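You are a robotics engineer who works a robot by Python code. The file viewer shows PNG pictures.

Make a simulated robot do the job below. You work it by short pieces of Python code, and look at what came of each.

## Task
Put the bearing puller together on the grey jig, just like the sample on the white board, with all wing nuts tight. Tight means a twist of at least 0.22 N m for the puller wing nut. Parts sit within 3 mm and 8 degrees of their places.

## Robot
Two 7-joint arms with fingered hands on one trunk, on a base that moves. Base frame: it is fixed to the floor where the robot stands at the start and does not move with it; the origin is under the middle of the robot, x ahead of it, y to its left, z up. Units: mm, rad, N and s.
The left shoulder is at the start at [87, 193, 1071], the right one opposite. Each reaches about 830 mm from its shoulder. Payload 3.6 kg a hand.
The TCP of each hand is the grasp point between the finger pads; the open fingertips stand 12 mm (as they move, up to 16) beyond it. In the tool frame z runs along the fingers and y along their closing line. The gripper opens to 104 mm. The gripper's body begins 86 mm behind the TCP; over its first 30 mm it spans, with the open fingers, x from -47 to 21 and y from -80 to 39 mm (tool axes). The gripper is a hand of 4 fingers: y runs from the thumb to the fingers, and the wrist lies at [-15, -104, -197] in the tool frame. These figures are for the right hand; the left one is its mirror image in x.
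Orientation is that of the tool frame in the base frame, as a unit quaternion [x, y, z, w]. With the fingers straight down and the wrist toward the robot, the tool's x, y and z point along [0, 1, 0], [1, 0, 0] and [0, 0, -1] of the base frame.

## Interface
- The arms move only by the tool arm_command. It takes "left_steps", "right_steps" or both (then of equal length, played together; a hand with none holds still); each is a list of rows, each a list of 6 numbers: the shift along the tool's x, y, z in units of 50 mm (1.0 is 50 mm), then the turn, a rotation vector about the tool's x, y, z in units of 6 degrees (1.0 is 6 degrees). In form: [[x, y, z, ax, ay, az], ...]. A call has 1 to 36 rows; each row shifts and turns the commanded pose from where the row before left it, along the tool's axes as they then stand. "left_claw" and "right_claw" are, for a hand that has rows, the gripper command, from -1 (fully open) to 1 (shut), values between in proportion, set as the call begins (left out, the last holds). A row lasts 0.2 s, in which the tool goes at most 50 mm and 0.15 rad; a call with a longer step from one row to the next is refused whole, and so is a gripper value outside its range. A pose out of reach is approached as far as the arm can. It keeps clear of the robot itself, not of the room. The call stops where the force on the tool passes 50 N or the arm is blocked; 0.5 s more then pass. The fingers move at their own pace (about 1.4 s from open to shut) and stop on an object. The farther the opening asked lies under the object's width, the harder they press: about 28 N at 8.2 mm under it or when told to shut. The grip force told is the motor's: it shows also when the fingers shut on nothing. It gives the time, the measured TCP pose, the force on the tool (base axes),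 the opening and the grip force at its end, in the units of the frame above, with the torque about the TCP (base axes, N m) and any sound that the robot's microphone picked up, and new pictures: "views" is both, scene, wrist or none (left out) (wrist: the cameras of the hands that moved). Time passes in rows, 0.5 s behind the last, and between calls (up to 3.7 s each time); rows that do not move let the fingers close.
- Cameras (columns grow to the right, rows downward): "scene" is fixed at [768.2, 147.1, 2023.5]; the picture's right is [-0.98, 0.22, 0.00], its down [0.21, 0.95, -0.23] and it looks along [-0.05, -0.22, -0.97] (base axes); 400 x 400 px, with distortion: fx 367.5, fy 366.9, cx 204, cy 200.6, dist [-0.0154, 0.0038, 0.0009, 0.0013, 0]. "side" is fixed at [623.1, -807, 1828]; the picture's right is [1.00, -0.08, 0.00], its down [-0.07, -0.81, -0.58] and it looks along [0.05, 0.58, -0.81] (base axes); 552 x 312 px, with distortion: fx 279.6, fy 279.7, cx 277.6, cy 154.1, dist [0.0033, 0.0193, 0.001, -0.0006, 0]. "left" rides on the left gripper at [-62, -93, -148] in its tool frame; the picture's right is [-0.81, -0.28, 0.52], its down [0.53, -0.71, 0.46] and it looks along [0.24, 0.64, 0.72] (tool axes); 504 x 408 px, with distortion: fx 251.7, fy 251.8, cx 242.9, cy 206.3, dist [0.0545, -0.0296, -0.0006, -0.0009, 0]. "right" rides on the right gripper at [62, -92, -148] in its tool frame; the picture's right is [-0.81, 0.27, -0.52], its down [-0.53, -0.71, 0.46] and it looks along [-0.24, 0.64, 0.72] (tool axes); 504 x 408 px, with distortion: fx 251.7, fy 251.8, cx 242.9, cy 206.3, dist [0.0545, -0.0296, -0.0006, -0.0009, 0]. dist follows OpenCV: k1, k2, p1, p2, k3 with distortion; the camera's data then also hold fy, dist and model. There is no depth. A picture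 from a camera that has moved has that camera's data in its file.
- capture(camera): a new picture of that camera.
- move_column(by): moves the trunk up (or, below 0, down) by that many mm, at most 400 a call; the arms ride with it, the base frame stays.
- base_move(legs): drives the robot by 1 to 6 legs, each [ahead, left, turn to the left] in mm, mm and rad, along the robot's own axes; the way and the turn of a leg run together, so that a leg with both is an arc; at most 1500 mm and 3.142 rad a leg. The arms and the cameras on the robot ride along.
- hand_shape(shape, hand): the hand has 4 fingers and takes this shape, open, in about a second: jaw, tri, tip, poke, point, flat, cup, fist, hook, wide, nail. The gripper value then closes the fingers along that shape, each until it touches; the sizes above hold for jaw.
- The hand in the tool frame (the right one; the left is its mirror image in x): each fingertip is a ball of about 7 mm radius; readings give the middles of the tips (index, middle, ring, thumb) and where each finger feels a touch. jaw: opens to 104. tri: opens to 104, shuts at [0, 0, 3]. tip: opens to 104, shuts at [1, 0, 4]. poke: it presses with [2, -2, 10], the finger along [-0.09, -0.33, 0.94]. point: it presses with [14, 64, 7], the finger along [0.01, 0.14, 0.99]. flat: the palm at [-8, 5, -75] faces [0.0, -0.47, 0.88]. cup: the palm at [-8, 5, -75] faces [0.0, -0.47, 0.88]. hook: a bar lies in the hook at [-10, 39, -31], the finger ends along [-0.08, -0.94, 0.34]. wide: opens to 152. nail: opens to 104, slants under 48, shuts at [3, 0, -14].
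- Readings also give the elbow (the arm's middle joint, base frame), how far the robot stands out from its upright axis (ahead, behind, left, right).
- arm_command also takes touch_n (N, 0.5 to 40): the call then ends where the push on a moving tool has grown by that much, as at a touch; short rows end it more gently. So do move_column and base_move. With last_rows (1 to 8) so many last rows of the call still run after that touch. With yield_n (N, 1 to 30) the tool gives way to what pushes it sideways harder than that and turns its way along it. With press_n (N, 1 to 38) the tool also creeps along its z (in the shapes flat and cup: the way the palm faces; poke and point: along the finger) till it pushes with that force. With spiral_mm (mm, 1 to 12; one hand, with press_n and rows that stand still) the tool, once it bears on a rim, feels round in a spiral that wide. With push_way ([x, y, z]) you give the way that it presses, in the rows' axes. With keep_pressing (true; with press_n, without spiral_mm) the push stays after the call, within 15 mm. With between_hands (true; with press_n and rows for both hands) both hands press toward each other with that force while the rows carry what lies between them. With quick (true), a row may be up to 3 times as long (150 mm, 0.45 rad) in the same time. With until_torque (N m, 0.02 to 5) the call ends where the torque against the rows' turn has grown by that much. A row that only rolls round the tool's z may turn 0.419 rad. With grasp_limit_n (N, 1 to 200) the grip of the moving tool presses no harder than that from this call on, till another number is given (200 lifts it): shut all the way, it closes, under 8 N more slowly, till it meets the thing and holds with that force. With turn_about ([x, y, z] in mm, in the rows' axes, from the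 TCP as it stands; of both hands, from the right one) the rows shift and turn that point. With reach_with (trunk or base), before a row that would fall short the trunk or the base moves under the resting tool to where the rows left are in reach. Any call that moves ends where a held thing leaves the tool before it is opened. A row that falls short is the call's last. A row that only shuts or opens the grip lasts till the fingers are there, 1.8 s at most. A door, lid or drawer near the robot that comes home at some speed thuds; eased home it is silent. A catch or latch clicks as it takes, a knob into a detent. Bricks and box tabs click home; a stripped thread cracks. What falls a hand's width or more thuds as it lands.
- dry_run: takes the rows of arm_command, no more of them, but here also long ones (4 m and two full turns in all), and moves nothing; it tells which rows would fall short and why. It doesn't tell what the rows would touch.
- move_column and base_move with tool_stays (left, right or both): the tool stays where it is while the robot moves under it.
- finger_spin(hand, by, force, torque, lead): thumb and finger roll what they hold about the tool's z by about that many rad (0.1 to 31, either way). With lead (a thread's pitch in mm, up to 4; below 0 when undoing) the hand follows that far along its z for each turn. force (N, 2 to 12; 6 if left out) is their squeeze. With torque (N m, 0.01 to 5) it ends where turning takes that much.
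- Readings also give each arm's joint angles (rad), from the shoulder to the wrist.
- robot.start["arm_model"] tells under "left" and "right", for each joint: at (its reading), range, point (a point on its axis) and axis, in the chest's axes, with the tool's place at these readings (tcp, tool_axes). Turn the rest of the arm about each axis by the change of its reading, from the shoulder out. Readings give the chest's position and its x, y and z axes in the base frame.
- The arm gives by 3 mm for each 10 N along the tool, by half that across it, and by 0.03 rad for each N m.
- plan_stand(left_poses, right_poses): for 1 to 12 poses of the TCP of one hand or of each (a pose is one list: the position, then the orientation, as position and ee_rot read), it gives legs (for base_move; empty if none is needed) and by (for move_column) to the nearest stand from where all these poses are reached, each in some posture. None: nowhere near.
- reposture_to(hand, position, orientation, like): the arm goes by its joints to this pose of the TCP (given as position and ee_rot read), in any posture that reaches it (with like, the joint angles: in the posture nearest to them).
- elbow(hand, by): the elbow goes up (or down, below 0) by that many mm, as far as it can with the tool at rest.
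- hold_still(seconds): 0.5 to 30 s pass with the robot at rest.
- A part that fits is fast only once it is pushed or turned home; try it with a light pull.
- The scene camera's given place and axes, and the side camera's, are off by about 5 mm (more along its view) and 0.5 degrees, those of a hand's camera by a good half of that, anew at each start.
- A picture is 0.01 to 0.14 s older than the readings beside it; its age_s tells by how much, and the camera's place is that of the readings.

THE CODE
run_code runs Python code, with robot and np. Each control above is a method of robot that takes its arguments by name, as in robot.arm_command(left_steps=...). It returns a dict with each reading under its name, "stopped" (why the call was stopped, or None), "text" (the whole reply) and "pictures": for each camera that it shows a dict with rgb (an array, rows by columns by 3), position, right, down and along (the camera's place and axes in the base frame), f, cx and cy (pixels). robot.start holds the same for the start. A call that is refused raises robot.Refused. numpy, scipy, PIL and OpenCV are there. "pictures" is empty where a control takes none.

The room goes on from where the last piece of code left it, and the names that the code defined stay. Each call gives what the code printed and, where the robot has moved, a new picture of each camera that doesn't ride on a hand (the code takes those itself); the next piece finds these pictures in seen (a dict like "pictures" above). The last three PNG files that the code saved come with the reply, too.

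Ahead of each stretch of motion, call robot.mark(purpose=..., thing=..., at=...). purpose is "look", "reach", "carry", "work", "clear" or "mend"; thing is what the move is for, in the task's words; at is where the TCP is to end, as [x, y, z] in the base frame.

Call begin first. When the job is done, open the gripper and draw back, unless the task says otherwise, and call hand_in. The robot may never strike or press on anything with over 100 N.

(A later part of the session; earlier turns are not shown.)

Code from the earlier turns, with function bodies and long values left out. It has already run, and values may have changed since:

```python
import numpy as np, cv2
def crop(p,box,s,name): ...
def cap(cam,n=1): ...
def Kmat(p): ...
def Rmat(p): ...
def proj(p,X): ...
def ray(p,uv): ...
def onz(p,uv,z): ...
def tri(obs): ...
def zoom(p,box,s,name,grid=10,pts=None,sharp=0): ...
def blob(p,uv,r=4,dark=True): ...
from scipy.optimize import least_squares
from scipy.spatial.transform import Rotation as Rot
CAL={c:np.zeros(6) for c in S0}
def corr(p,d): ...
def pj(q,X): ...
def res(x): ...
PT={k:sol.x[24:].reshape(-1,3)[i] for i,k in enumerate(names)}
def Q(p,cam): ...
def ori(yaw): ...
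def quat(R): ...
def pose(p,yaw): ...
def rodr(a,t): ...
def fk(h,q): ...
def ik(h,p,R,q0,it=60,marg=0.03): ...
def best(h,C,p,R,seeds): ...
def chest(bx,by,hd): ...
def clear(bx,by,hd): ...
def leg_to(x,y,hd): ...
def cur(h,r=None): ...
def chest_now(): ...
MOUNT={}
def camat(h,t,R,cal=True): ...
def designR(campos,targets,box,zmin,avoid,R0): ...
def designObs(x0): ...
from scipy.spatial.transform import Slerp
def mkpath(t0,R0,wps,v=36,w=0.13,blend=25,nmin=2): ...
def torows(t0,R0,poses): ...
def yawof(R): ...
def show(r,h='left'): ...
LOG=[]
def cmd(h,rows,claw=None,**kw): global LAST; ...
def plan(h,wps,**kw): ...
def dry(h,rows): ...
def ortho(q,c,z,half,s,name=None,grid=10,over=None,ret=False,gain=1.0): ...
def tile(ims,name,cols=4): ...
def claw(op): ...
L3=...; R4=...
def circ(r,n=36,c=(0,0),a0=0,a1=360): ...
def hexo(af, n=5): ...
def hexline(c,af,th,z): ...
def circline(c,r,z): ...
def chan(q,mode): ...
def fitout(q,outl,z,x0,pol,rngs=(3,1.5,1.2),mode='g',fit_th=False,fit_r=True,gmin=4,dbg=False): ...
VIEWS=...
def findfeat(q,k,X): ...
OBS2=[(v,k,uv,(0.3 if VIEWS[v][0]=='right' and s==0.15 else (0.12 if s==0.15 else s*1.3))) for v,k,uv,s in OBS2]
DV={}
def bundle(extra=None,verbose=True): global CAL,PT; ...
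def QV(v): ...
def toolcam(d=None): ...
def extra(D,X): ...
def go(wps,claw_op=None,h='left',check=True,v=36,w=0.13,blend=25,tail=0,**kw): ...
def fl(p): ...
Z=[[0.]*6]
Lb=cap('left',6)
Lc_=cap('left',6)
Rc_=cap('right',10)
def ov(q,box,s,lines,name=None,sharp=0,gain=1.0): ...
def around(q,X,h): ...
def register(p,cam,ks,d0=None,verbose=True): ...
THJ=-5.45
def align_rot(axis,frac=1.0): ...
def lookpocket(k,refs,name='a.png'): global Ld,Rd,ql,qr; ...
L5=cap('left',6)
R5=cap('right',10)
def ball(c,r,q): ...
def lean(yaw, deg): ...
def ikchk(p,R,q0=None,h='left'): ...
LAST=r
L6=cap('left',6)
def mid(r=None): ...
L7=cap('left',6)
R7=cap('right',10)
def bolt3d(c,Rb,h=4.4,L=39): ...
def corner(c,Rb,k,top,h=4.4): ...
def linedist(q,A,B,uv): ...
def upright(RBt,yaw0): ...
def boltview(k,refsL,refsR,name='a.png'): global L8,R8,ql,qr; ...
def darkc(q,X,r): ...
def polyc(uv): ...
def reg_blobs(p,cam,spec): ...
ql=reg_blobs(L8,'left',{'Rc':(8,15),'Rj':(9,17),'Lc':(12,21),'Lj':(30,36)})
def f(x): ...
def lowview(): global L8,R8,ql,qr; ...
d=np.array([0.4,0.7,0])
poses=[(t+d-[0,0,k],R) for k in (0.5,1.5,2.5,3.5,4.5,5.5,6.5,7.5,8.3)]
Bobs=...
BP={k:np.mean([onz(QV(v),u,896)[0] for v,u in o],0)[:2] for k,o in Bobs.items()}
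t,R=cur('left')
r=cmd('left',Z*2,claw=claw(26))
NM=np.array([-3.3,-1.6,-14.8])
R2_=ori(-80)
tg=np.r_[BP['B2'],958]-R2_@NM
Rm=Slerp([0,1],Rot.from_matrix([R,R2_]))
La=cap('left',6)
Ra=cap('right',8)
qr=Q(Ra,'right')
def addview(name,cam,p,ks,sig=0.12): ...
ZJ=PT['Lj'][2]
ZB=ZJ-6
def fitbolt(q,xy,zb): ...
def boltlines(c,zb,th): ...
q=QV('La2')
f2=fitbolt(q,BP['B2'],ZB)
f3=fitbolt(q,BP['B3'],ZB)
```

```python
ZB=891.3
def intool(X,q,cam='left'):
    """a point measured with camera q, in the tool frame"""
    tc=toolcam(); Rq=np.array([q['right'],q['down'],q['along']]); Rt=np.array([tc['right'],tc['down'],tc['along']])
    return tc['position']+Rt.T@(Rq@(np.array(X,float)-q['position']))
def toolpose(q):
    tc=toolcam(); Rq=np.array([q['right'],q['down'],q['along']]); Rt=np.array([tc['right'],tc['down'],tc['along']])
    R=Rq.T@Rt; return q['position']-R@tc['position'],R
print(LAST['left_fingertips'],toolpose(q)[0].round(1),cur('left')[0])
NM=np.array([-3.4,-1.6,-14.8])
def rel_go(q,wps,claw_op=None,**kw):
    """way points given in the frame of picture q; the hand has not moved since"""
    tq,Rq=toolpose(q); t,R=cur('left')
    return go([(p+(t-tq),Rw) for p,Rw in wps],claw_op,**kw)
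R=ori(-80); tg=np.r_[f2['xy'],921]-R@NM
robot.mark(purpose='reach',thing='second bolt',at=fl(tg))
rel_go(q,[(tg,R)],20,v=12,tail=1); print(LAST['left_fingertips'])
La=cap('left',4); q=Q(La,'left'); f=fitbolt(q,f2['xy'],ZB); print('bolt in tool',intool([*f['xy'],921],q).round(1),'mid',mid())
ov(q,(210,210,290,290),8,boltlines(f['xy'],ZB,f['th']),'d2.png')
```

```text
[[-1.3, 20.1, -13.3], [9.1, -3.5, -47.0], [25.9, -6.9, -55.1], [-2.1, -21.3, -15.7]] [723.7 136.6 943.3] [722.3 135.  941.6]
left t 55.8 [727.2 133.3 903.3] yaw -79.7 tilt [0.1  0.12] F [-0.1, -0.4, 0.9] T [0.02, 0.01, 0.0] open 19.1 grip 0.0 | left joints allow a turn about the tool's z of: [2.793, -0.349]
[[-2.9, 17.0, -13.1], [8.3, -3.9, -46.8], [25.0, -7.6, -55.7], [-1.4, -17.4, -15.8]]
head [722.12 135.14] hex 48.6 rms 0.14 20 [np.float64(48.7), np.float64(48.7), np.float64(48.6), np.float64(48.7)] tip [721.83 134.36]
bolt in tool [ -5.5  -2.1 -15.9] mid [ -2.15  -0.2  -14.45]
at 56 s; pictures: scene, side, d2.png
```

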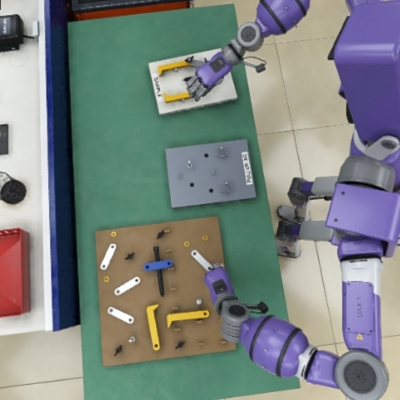

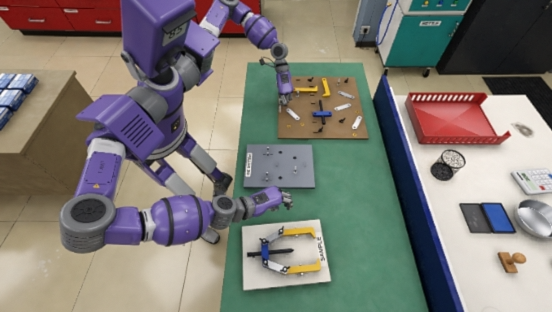

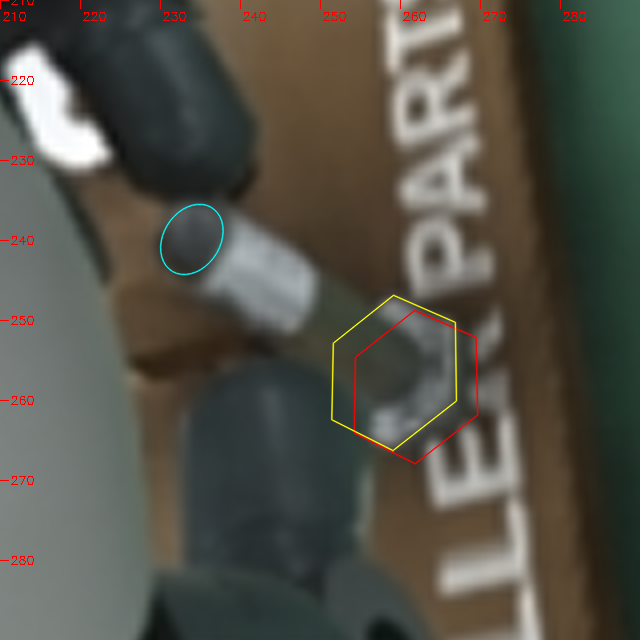

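```python
def rawpose(p,h='left'):
    R=Rmat(p).T@MOUNT[h][1]; return np.array(p['position'])-R@MOUNT[h][0],R
for nm,p in [('L3',L3),('Lb',Lb),('Lc_',Lc_),('L5',L5),('L6',L6),('L7',L7),('L8',L8),('La',La)]:
    t,R=rawpose(p); r=min(LOG,key=lambda r:np.linalg.norm(cur('left',r)[0]-t)); t2,R2=cur('left',r)
    print(nm,t.round(1),(t-t2).round(1),np.degrees(Rot.from_matrix(R@R2.T).as_rotvec()).round(2),p['age_s'])
for nm,p in [('R4',R4),('Rc_',Rc_),('R5',R5),('R7',R7),('R8',R8),('Ra',Ra)]: print(nm,rawpose(p,'right')[0].round(1))
print([r['right_position'] for r in LOG[2::3]])
print(toolpose(q)[0], LAST['left_joint angles'])
```

```text
L3 [808.4 -50.8 966. ] [ 1.6 -3.  48.9] [ 0.17 -0.05  5.13] 0.025
Lb [805.9 -46.7 919.3] [-0.9  1.1  2.2] [ 0.08 -0.03 -0.08] 0.052
Lc_ [ 742.6 -246.4  933.2] [ 0.2 -0.1  0.8] [ 0.12 -0.02  0.05] 0.044
L5 [ 738.5 -246.6  959.3] [-0.5  0.3  1.6] [ 0.06  0.02 -0.  ] 0.031
L6 [ 758.5 -225.5  926.6] [ 1.8 -0.6  1.2] [-0.06 -0.07  0.07] 0.038
L7 [ 756.8 -229.1  913.2] [ 0.8 -0.3  1.4] [-0.    0.06  0.09] 0.025
L8 [ 748.9 -249.8  915.8] [0.5 1.9 0.8] [-0.01 -0.13  0.02] 0.047
La [727.9 134.1 905.1] [0.7 0.8 1.8] [ 0.02  0.04 -0.05] 0.053
R4 [ 665.2 -426.3 1000.8]
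Rc_ [ 665.3 -426.4 1001. ]
R5 [ 665.2 -426.9 1000.8]
R7 [ 665.2 -426.9 1000.8]
R8 [ 665.  -426.8 1000.7]
Ra [ 665.1 -426.8 1000.8]
[[664.1, -427.7, 999.2], [663.9, -427.7, 999.1], [665.4, -427.5, 1000.9], [665.4, -427.6, 1000.9], [665.3, -427.5, 1000.8], [665.4, -427.5, 1000.9]]
[727.9458595  134.12377451 905.08607699] [1.593, 1.932, -1.674, 2.047, 2.142, -0.674, -1.154]
at 56 s; pictures: none, as the robot has not moved
```

```python
r=cmd('left',[[-1.2/50,0,0,0,0,0],[-1.2/50,-0.3/50,0,0,0,0]])
La=cap('left',4); q=Q(La,'left'); f=fitbolt(q,f2['xy'],ZB); b=intool([*f['xy'],921],q); print('bolt in tool',b.round(1),'mid',mid())
if abs(b[0]+3.5)<1.1:
    r=cmd('left',Z*2,claw=1,grasp_limit_n=6); print(r['left_fingertips'])
Lb=cap('left',4); qb=Q(Lb,'left')
tile([ov(q,(215,215,285,285),8,boltlines(f['xy'],ZB,f['th']),gain=1.3),ov(qb,(215,215,285,285),8,boltlines(f['xy'],ZB,f['th']),gain=1.3)],'d1.png')
```

```text
left t 56.8 [725.8 133.9 905.7] yaw -79.9 tilt [-0.13  0.22] F [-1.1, -0.1, -0.3] T [0.01, -0.01, 0.03] open 20.6 grip 0.1 | left joints allow a turn about the tool's z of: [2.793, -0.349]
head [721.79 134.32] hex 49.7 rms 0.1 19 [np.float64(50.0), np.float64(49.7), np.float64(26.2), np.float64(50.1)] tip [721.28 133.02]
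bolt in tool [ -3.7  -1.3 -14.6] mid [ -2.3   -0.25 -14.9 ]
left t 58.3 [725.6 134.  905.7] yaw -79.9 tilt [-0.13  0.22] F [-0.3, -0.7, 0.5] T [-0.02, 0.01, -0.02] open 4.3 grip 5.8 | left joints allow a turn about the tool's z of: [2.793, -0.349]
[[-3.8, 6.6, -13.9], [7.6, -4.3, -50.6], [25.1, -7.3, -59.1], [-3.2, -10.7, -16.2]]
at 58 s; pictures: scene, side, d1.png
```

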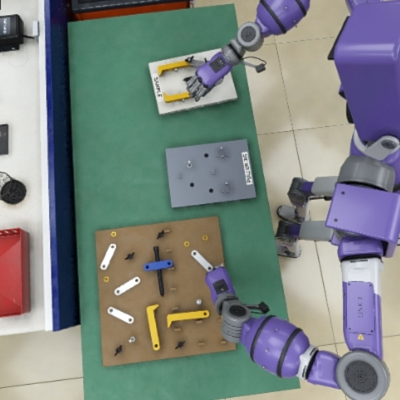

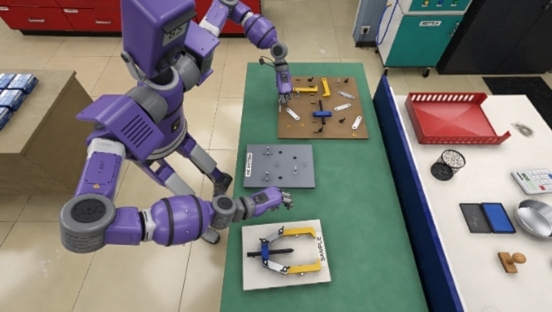

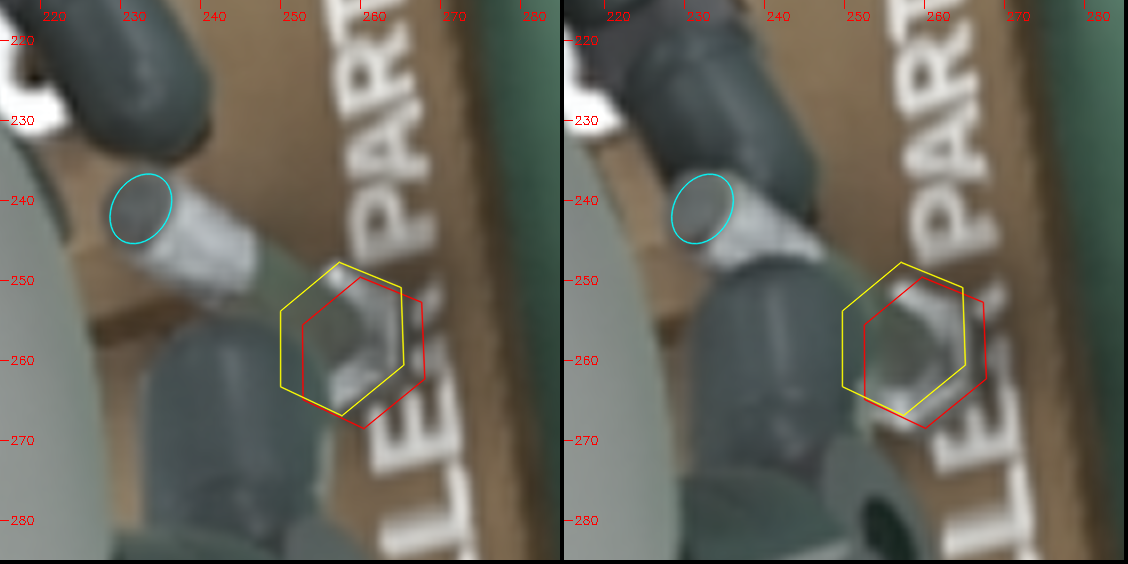

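```python
def now():
    p=robot.capture(camera='left')['pictures']['left']; return rawpose(p)
def goa(wps,claw_op=None,start=None,tail=0,check=True,v=36,w=0.13,blend=20,extra=None,**kw):
    """absolute way points from the settled pose"""
    t,R=start or now(); poses=mkpath(t,R,wps,v=v,w=w,blend=blend)+(extra or []); rows=torows(t,R,poses)+Z*tail
    if check:
        x=robot.dry_run(left_steps=rows)
        if 'every row is in reach' not in x['text']: print('NOT RUN',x['text']); raise RuntimeError('reach')
    return cmd('left',rows,None if claw_op is None else claw(claw_op),**kw)
def hover_fit(k,refsL,refsR,name='d1.png'):
    """head of the held bolt against pocket k, by the left camera; the right one for a check"""
    global L8,R8,ql,qr,HBt
    L8=cap('left',8); R8=cap('right',10); ql=register(L8,'left',refsL) if refsL else Q(L8,'left'); qr=register(R8,'right',refsR)
    t,R=toolpose(ql); c=t+R@HBt
    fs=[fitout(ql,hexo(13),c[2]+4.4,(c[0],c[1],THJ+d),-1,rngs=(2,1.2,1,1),mode='b',fit_th=True,fit_r=False,gmin=5) for d in (0,)]
    print(fs,'model',c.round(1))
    f=fs[0] or dict(xy=c[:2],th=THJ)
    ls=boltlines(f['xy'],c[2],f['th'])+[(hexline(PT[k],14,THJ,ZJ),1)]; cc=[*PT[k][:2],ZJ+18]
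    tile([ov(ql,around(ql,cc,27),11,ls,gain=1.3,sharp=.4),ov(qr,around(qr,cc,27),11,ls,sharp=.7,gain=1.3),ov(ql,around(ql,cc,27),11,[],gain=1.3,sharp=.4),ov(qr,around(qr,cc,27),11,[],sharp=.7,gain=1.3)],name,cols=2)
    print('rel',(f['xy']-PT[k][:2]).round(2),'h',round(c[2]-ZJ,1),'hex',round((f['th']-THJ+30)%60-30,1)); return f,c
HBt=np.array([-3.4,-2.9,15.0]); t,R=now(); Rp=ori(-73); tg=np.r_[PT['Rj'][:2],ZJ+5]-Rp@HBt
robot.mark(purpose='carry',thing='second bolt',at=fl(tg-[0,0,9]))
goa([(t+[0,0,45],R),(tg+[0,0,38],Rp),(tg,Rp)],v=34,blend=18)
f,c=hover_fit('Rj',[],['Lj','Lc']); zoom(L8,(0,0,504,408),2,'d2.png',grid=50)
```

```text
left t 62.0 [ 684.5 -269.5  917.7] yaw -73.0 tilt [-0.32 -0.16] F [0.7, -0.8, 0.2] T [-0.01, -0.04, -0.02] open 2.6 grip 6.1 | left joints allow a turn about the tool's z of: [3.316, -2.269]
right Lj [ 0.47 -0.13] 0.32 30; right Lc [ 2.21 -0.44] 0.23 19; -> [-1.41 -0.57  1.21] [ 0.01 -0.1   0.01]
[{'xy': array([ 679.35848645, -266.42805844]), 'th': np.float64(-3.717562136011114), 'dr': np.float64(0.0), 'rms': 0.11135612594874107, 'n': 25}] model [ 680.1 -267.5  902.7]
rel [-1.43  0.63] h 5.3 hex 1.7
at 62 s; pictures: scene, side, d1.png, d2.png
```

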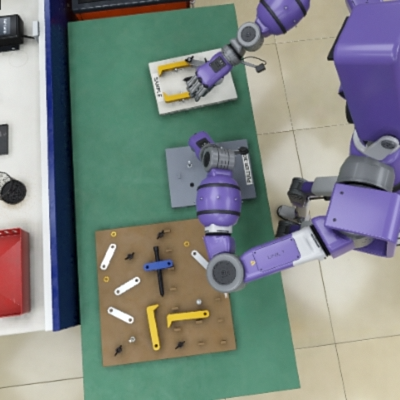

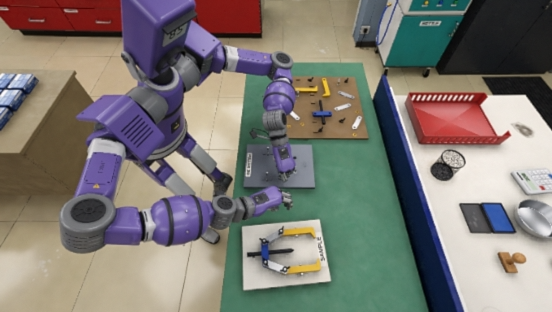

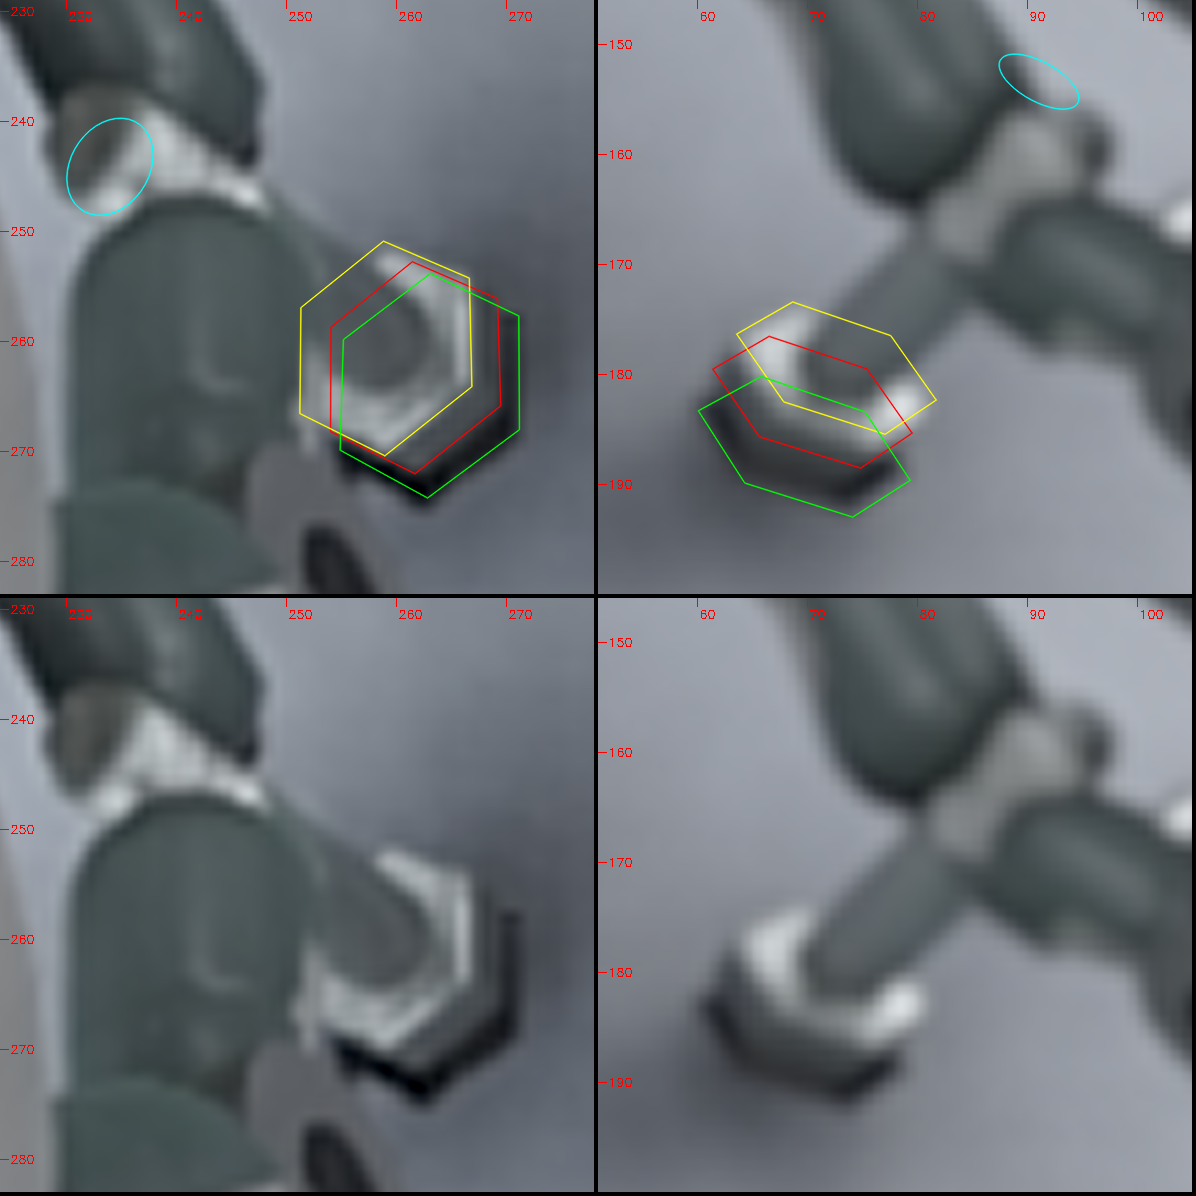

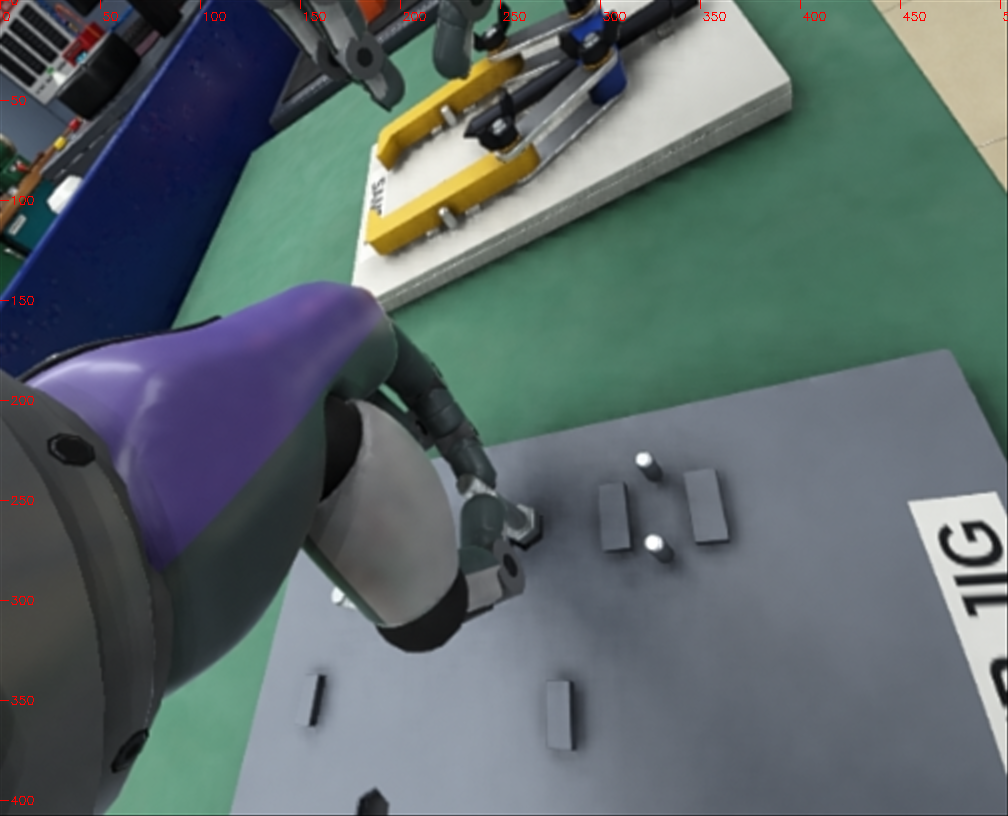

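```python
def register(p,cam,ks,verbose=True,nmin=27):
    q=Q(p,cam); X=[];U=[]
    for k in ks:
        f=findfeat(q,k,PT[k])
        if f is not None and f['rms']<0.45 and f['n']>=nmin:
            X.append(PT[k]); U.append(pj(q,np.r_[f['xy'],PT[k][2]])[0])
            if verbose: print(cam,k,(f['xy']-PT[k][:2]).round(2),round(f['rms'],2),f['n'],end='; ')
    if not X: return q
    X=np.array(X);U=np.array(U)
    s=least_squares(lambda d:np.r_[((pj(corr(p,CAL[cam]+d),X)-U)/0.15).ravel(),d[:3]/0.6,d[3:]/0.0015],np.zeros(6),x_scale=[1,1,1,.003,.003,.003])
    if verbose: print('->',s.x[:3].round(2),np.degrees(s.x[3:]).round(2))
    return corr(p,CAL[cam]+s.x)
qr0=register(Ra,'right',['Lj','Lc','Rj'])
def QR(p):
    q=dict(qr0); q['f32']=p['f32']; q['rgb']=p['rgb']; return q
qr=QR(R8)
H,e1=tri([(ql,np.array([259.0,260.7])),(qr,np.array([72.3,180.3]))]); T_,e2=tri([(ql,np.array([231.8,241.])),(qr,np.array([94.5,158.6]))])
print(H.round(1),e1,T_.round(1),e2,'rel',(H-PT['Rj']).round(1),'axis',(T_-H).round(1),np.linalg.norm(T_-H))
t,R=toolpose(ql); print('tool',(R.T@(H-t)).round(1),(R.T@(T_-t)).round(1),LAST['left_fingertips'])
print(fitout(ql,hexo(14),ZJ,(*PT['Rj'][:2],THJ),1,rngs=(1.5,1,1),fit_r=False,gmin=12))
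```

```text
right Lj [0.6  0.07] 0.35 30; right Lc [0.87 0.16] 0.41 30; right Rj [ 0.75 -0.29] 0.18 30; -> [-0.68 -0.2  -0.03] [-0.04 -0.02  0.03]
[ 679.8 -266.7  905.6] [array([0.18, 0.05]), array([ 0.18, -0.02])] [ 682.4 -270.4  939.3] [array([0.38, 0.12]), array([ 0.33, -0.06])] rel [-0.9  0.3  8.2] axis [ 2.5 -3.6 33.7] 33.98811739258416
tool [-3.5 -3.7 12.1] [ -2.3   0.6 -21.6] [[-4.0, 5.6, -13.1], [8.8, -3.7, -57.5], [24.8, -5.2, -65.0], [-3.2, -10.7, -16.2]]
{'xy': array([ 680.8951124 , -266.31731396]), 'th': np.float64(-5.45), 'dr': np.float64(0.0), 'rms': 0.15360098686088752, 'n': 19}
at 62 s; pictures: none, as the robot has not moved
```

```python
def bolt_in_hand(H,T_,th,q):
    t,R=toolpose(q); ax=(T_-H)/np.linalg.norm(T_-H); A=align_rot(ax).T
    Rb=A@rodr([0,0,1],np.radians(th+30)); return R.T@(H-4.4*ax-t),R.T@Rb
CBt,RBt=bolt_in_hand(H,T_,f['th'],ql)
Ru=upright(RBt,-73); off=np.array([0.1,0.7,0]); pu=np.r_[PT['Rj'][:2],ZJ+2.5]+off-Ru@CBt
goa([(pu,Ru)],v=4,w=0.04,tail=1)
def hover2(k,refsL=(),name='d1.png'):
    global L8,R8,ql,qr
    L8=cap('left',8); R8=cap('right',10); ql=register(L8,'left',refsL) if refsL else Q(L8,'left'); qr=QR(R8)
    t,R=toolpose(ql); c=t+R@CBt
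    f=fitout(ql,hexo(12.9),c[2]+4.4,(c[0],c[1],THJ),-1,rngs=(1.6,1.2,1,1),mode='b',fit_th=True,fit_r=False,gmin=5)
    g=fitout(ql,hexo(13.7),ZJ,(*PT[k][:2],THJ),1,rngs=(1.5,1,1),fit_r=False,gmin=12)
    print('head',f,'\npocket',g,'\nmodel',c.round(1),'h',round(c[2]-ZJ,1))
    pk_=g['xy'] if g else PT[k][:2]
    if f: print('rel',(f['xy']-pk_).round(2),'hex',round((f['th']-THJ+30)%60-30,1))
    ls=(boltlines(f['xy'],c[2],f['th']) if f else boltlines(c[:2],c[2],THJ))+[(hexline(pk_,14,THJ,ZJ),1)]; cc=[*PT[k][:2],ZJ+18]
    lr=boltlines(PT[k][:2]+((f['xy']-pk_) if f else 0),c[2],THJ)+[(hexline(PT[k],14,THJ,ZJ),1)]
    tile([ov(ql,around(ql,cc,27),10,ls,gain=1.3,sharp=.4),ov(qr,around(qr,cc,27),10,lr,sharp=.7,gain=1.3),ov(ql,around(ql,cc,27),10,[],gain=1.3,sharp=.4),ov(qr,around(qr,cc,27),10,[],sharp=.7,gain=1.3)],name,cols=2)
    return (f['xy']-pk_ if f else None),c[2]-ZJ
rel,h=hover2('Rj')
```

```text
left t 63.3 [ 684.8 -267.9  916.6] yaw -74.7 tilt [ 3.74 -6.3 ] F [0.3, -0.1, -0.1] T [0.02, -0.02, 0.0] open 2.6 grip 5.5 | left joints allow a turn about the tool's z of: [3.491, -2.269]
head {'xy': array([ 681.8110156 , -265.37965961]), 'th': np.float64(-3.8387506752619873), 'dr': np.float64(0.0), 'rms': 0.1476067153866126, 'n': 22} 
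pocket {'xy': array([ 681.17117019, -266.35172797]), 'th': np.float64(-5.45), 'dr': np.float64(0.0), 'rms': 0.18637249984122883, 'n': 21} 
model [ 681.9 -265.5  900.2] h 2.7
rel [0.64 0.97] hex 1.6
at 63 s; pictures: scene, side, d1.png
```

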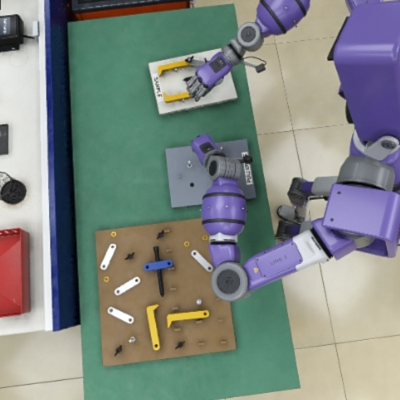

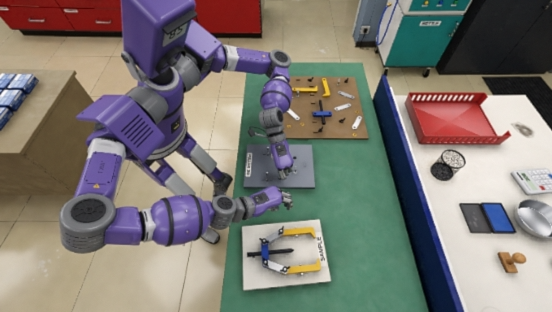

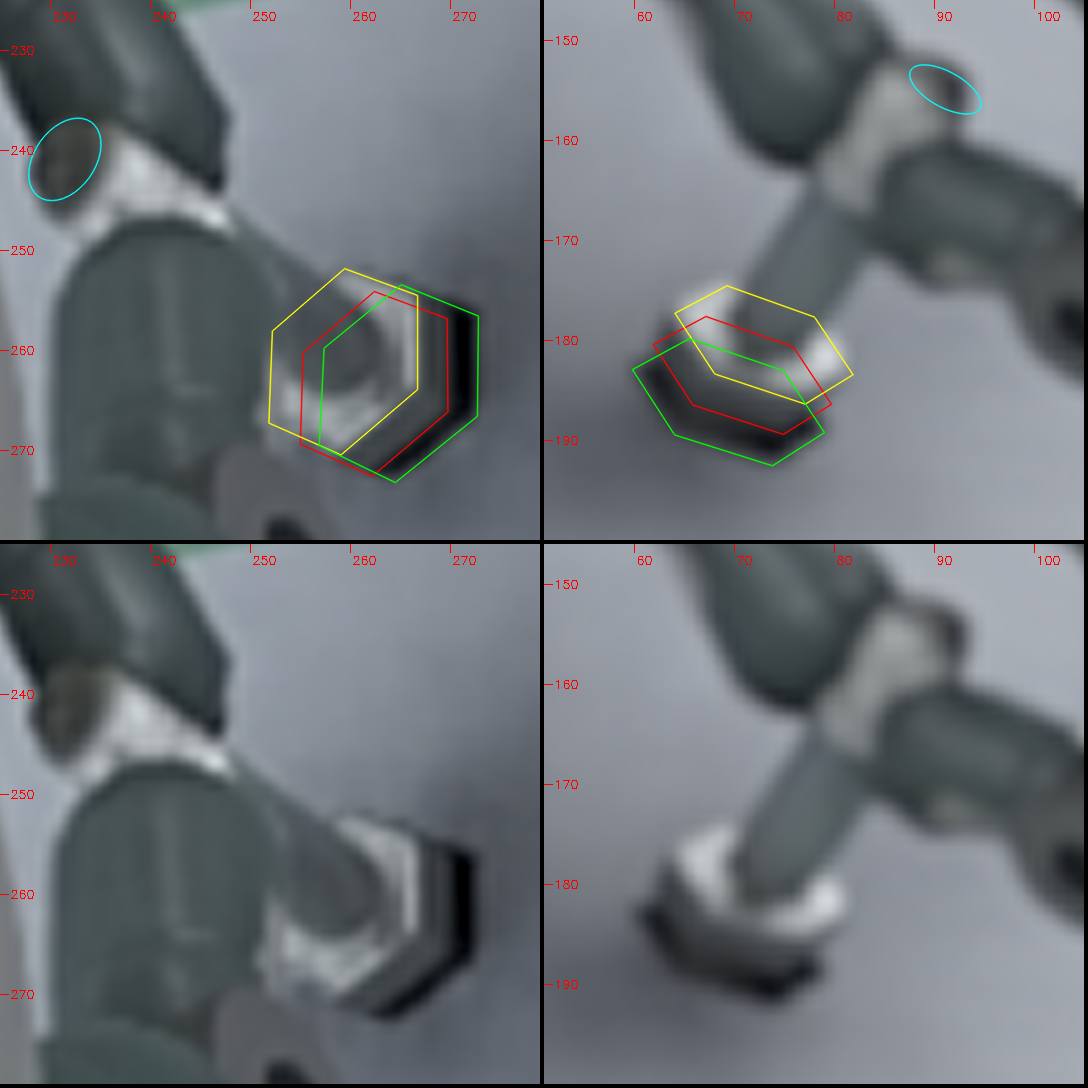

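```python
def descend(d,depth,touch=2.0,step=1.0,first=0.5,dyaw=0,**kw):
    t,R=now(); d=np.r_[d[:2],0]; Rn=rodr([0,0,1],np.radians(dyaw))@R
    ks=np.r_[np.arange(first,depth,step),depth]
    r=cmd('left',torows(t,R,[(t+d-[0,0,k],Rn) for k in ks]),touch_n=touch,**kw); t2,_=now(); print('moved',(t2-t).round(1),r['left_fingertips']); return t2-t
descend([-0.4,-1.2],8.5)
rel,h=hover2('Rj')
```

```text
left t 65.8 [ 682.8 -268.8  909.5] yaw -74.7 tilt [ 3.72 -6.19] F [-0.5, -0.3, -0.3] T [0.02, -0.03, -0.02] open 2.5 grip 6.0 | left joints allow a turn about the tool's z of: [3.491, -2.269] / stopped in row 9 (left hand): the force on the tool changed by as much as was asked; the commanded pose now lies on the row's line, as far along as the tool got
moved [-0.3 -3.1 -6.6] [[-4.1, 5.7, -12.9], [8.8, -3.7, -57.5], [24.8, -5.2, -65.0], [-3.2, -10.7, -16.2]]
head {'xy': array([ 682.47538191, -268.59162391]), 'th': np.float64(-5.268266368331963), 'dr': np.float64(0.0), 'rms': 0.1347725295417827, 'n': 26} 
pocket {'xy': array([ 679.89980948, -267.87508644]), 'th': np.float64(-5.45), 'dr': np.float64(0.0), 'rms': 0.09455744691356413, 'n': 11} 
model [ 681.5 -268.6  893.6] h -3.9
rel [ 2.58 -0.72] hex 0.2
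at 66 s; pictures: scene, side, d1.png
```

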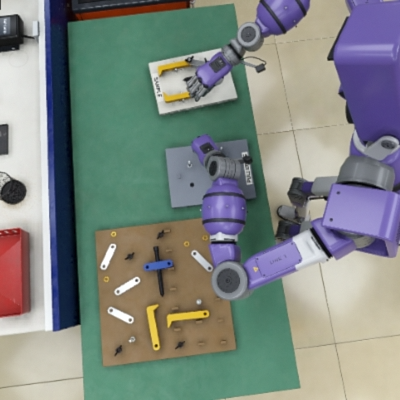

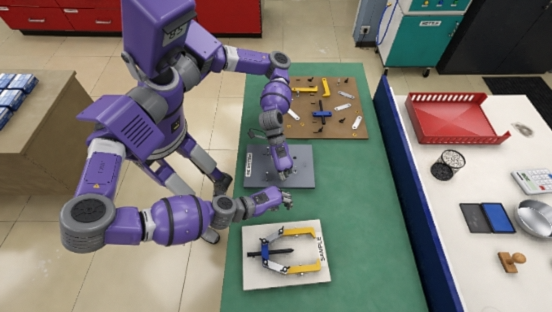

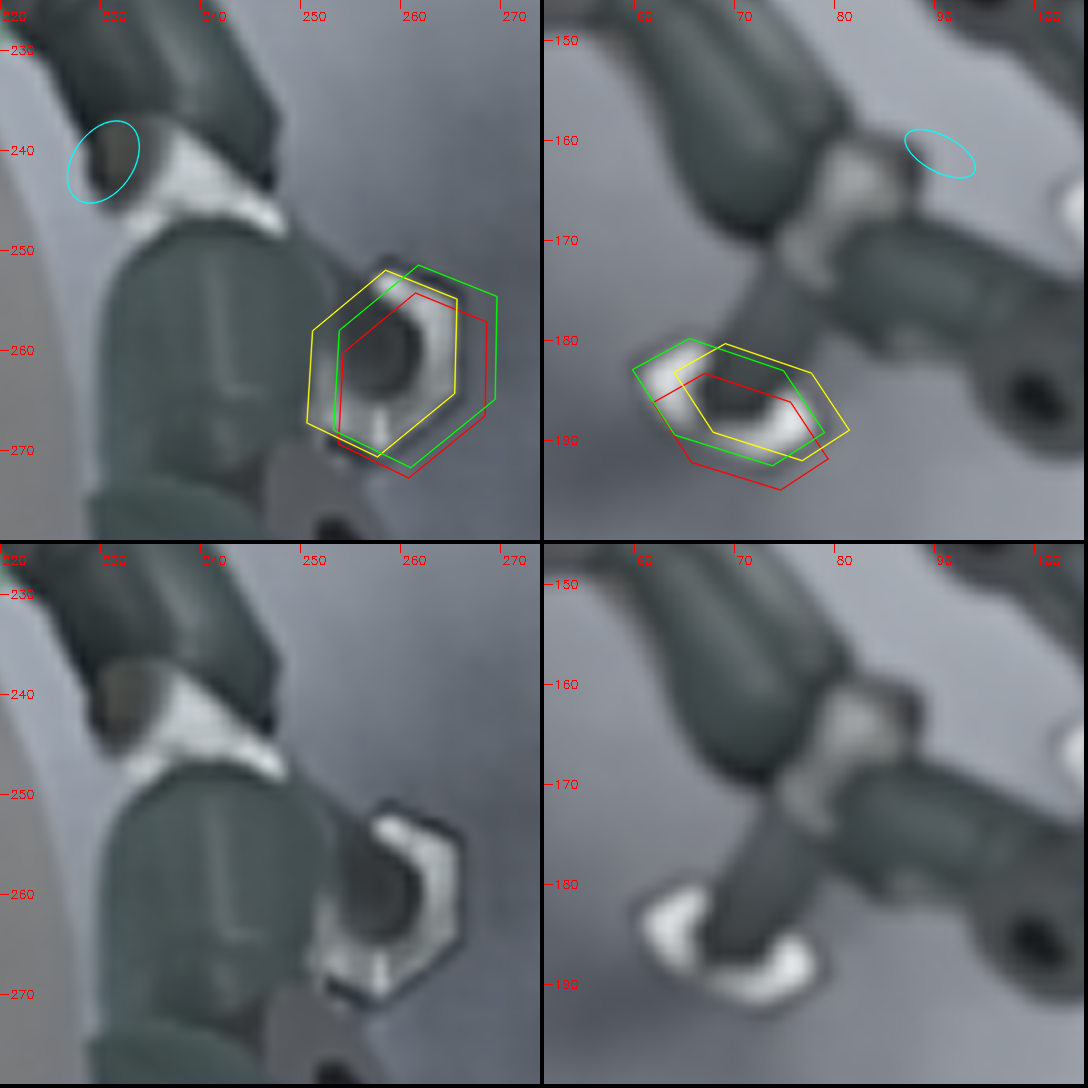

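```python
print(RBt[:,2].round(3),CBt.round(1))
def orib(yaw,tip=6.0): return ori(yaw)@rodr([1,0,0],-np.radians(tip))
print((orib(-70).T@[0,0,1]).round(3))
```

```text
[ 0.033  0.127 -0.991] [-3.6 -4.3 16.4]
[ 0.     0.105 -0.995]
at 66 s; pictures: none, as the robot has not moved
```

```python
def release_and(wps,op,thing,nxt,at,lift=35,op2=None,**kw):
    t,R=now(); robot.mark(purpose='clear',thing=thing,at=fl(t+[0,0,lift]))
    cmd('left',Z,claw=claw(op))
    robot.mark(purpose='reach',thing=nxt,at=fl(at))
    return goa([(t+[0,0,lift],R)]+wps,op2,**kw)
BIT=np.array([-3.5,-2.0,-14.8])
R=orib(-70,7); tg=np.r_[f3['xy'],921]-R@BIT
release_and([(tg+[0,0,52],R),(tg+[0,0,24],R)],21,'second bolt','third bolt',tg,lift=45,blend=16)
La=cap('left',6); q=Q(La,'left'); f=fitbolt(q,f3['xy'],ZB); print(LAST['left_fingertips'])
ov(q,(215,215,305,305),7,boltlines(f['xy'],ZB,f['th']),'d2.png'); zoom(La,(0,0,504,408),2,'d1.png',grid=50)
```

```text
left t 67.3 [ 682.7 -269.   909.4] yaw -74.7 tilt [ 3.72 -6.19] F [0.3, 0.5, -0.9] T [0.02, -0.02, 0.03] open 21.4 grip 0.1 | left joints allow a turn about the tool's z of: [3.491, -2.269]
left t 71.1 [807.8 178.5 928.9] yaw -69.8 tilt [ 2.73 -6.83] F [0.1, 0.6, -0.3] T [0.0, -0.01, -0.01] open 21.5 grip 0.1 | left joints allow a turn about the tool's z of: [2.443, -0.698]
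head [803.77 177.63] hex 18.3 rms 0.07 24 [np.float64(17.6), np.float64(18.0), np.float64(18.3), np.float64(20.7)] tip [803.27 177.9 ]
[[-3.8, 17.5, -14.1], [8.9, -4.2, -47.2], [24.7, -7.2, -56.1], [-1.9, -19.0, -15.9]]
at 71 s; pictures: scene, side, d2.png, d1.png
```

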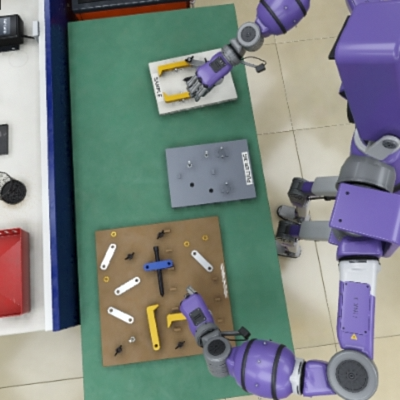

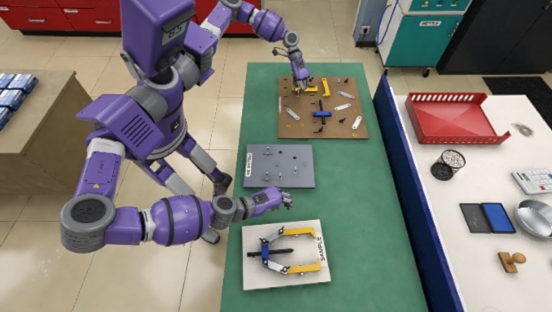

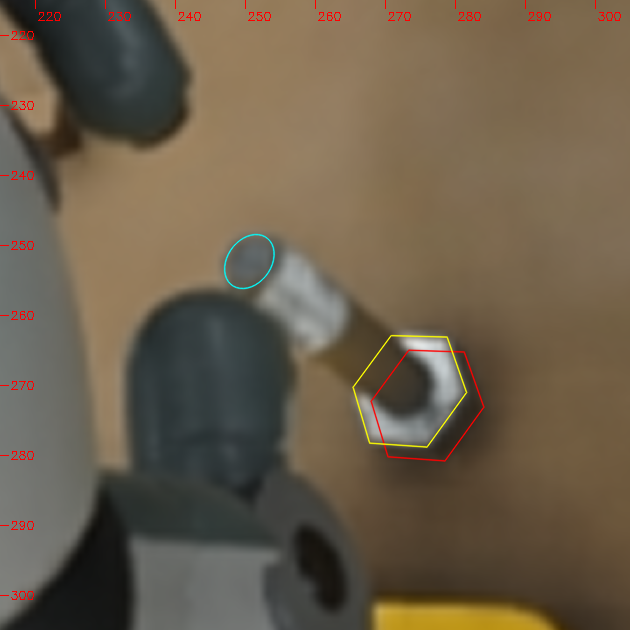

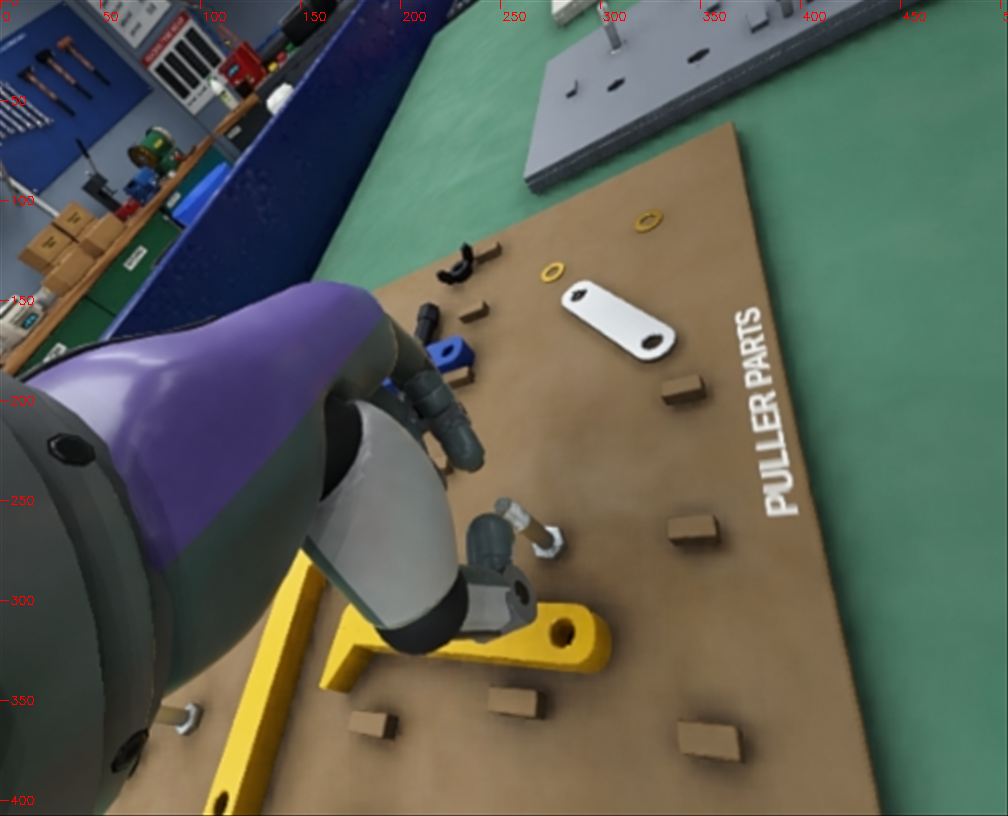

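```python
La3=La; q3=q
def grab_bolt(q,f,yaw):
    R=orib(yaw,7); tg=np.r_[f['xy'],921]-R@BIT
    goa([(tg,R)],start=toolpose(q),v=10,tail=1)
    La=cap('left',4); q=Q(La,'left'); g=fitbolt(q,f['xy'],ZB); b=intool([*g['xy'],921],q); print('bolt in tool',b.round(1),'mid',mid())
    if abs(b[0]-BIT[0])<1.2 and abs(b[1]-BIT[1])<1.8:
        r=cmd('left',Z*2,claw=1,grasp_limit_n=6); print(r['left_fingertips'])
    else: print('NOT SHUT')
    Lb=cap('left',4); qb=Q(Lb,'left')
    tile([ov(q,(215,215,285,285),8,boltlines(g['xy'],ZB,g['th']),gain=1.3),ov(qb,(215,215,285,285),8,boltlines(g['xy'],ZB,g['th']),gain=1.3)],'d1.png'); return g,q,b
g,q,b=grab_bolt(q,f,-70)
```

```text
left t 72.3 [809.7 174.6 903.6] yaw -70.3 tilt [ 2.42 -6.55] F [0.3, 0.1, -0.6] T [-0.01, 0.02, -0.02] open 21.5 grip 0.1 | left joints allow a turn about the tool's z of: [2.443, -0.524]
head [804.07 177.6 ] hex 23.6 rms 0.08 17 [np.float64(21.2), np.float64(21.6), np.float64(21.7), np.float64(23.6)] tip [802.52 177.62]
bolt in tool [ -3.9  -1.8 -15.9] mid [ -2.85  -0.75 -15.  ]
left t 74.2 [809.7 174.6 903.8] yaw -70.3 tilt [ 2.53 -6.53] F [0.4, -0.2, -0.6] T [-0.01, -0.02, 0.03] open 2.5 grip 5.9 | left joints allow a turn about the tool's z of: [2.443, -0.524]
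[[-3.6, 6.3, -14.2], [9.2, -3.8, -53.5], [25.7, -7.6, -61.8], [-2.3, -12.2, -15.1]]
at 74 s; pictures: scene, side, d1.png
```

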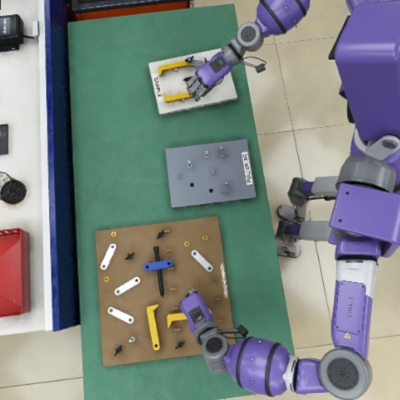

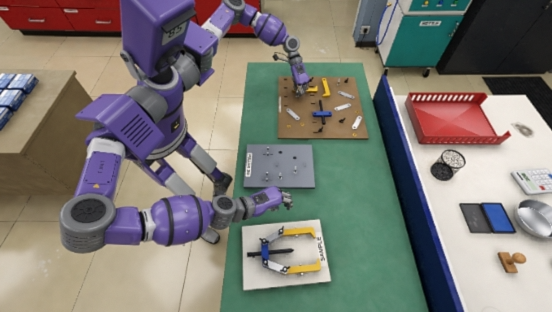

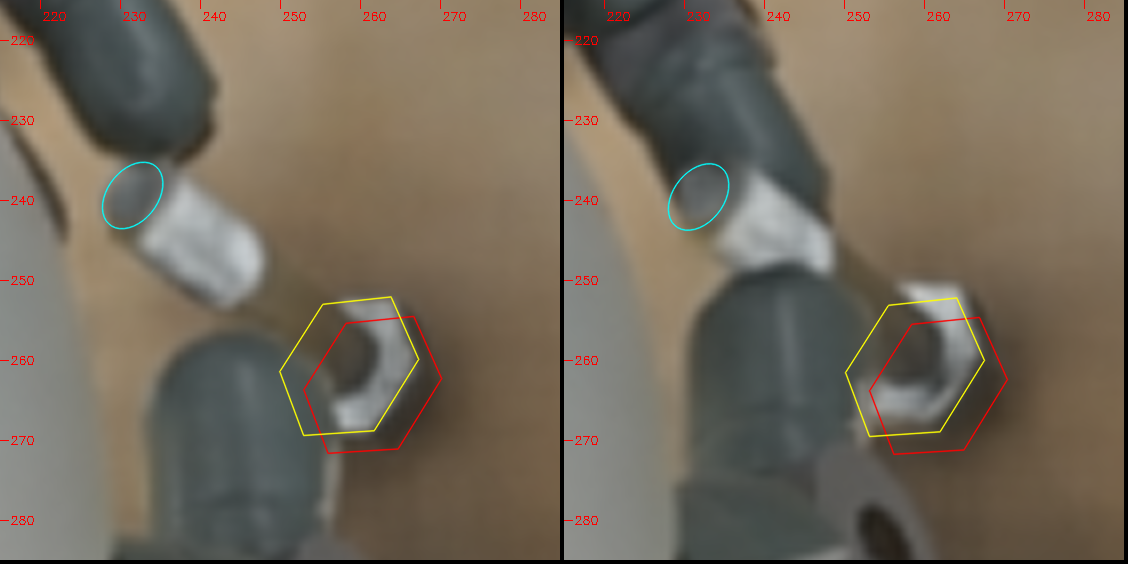

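```python
def tipfit(qr,ql,c,Rw):
    pass
t,R=now(); CBt=np.array([-3.7,-4.0,14.0]); Rp=orib(-34.3,5); tg=np.r_[PT['Lc'][:2],ZJ+4]-Rp@CBt
robot.mark(purpose='carry',thing='third bolt',at=fl(tg-[0,0,8]))
goa([(t+[0,0,40],R),(tg+[0,0,34],Rp),(tg,Rp)],v=34,blend=16,tail=1)
rel,h=hover2('Lc',['Lj'])
```

```text
left t 77.4 [ 751.3 -180.3  912.1] yaw -34.5 tilt [ 4.21 -2.83] F [0.3, -0.6, -0.1] T [-0.02, -0.01, 0.05] open 2.4 grip 6.1 | left joints allow a turn about the tool's z of: [4.014, -1.745]
left Lj [ 1.29 -0.01] 0.06 30; -> [ 0.77  0.47 -0.44] [-0.04  0.04 -0.02]
head {'xy': array([ 746.18717395, -181.64508217]), 'th': np.float64(-10.903551346863276), 'dr': np.float64(0.0), 'rms': 0.15523215180181993, 'n': 26} 
pocket {'xy': array([ 747.2084473 , -179.83807494]), 'th': np.float64(-5.45), 'dr': np.float64(0.0), 'rms': 0.11062856858920726, 'n': 11} 
model [ 746.8 -181.1  897.7] h 0.3
rel [-1.02 -1.81] hex -5.5
at 77 s; pictures: scene, side, d1.png
```

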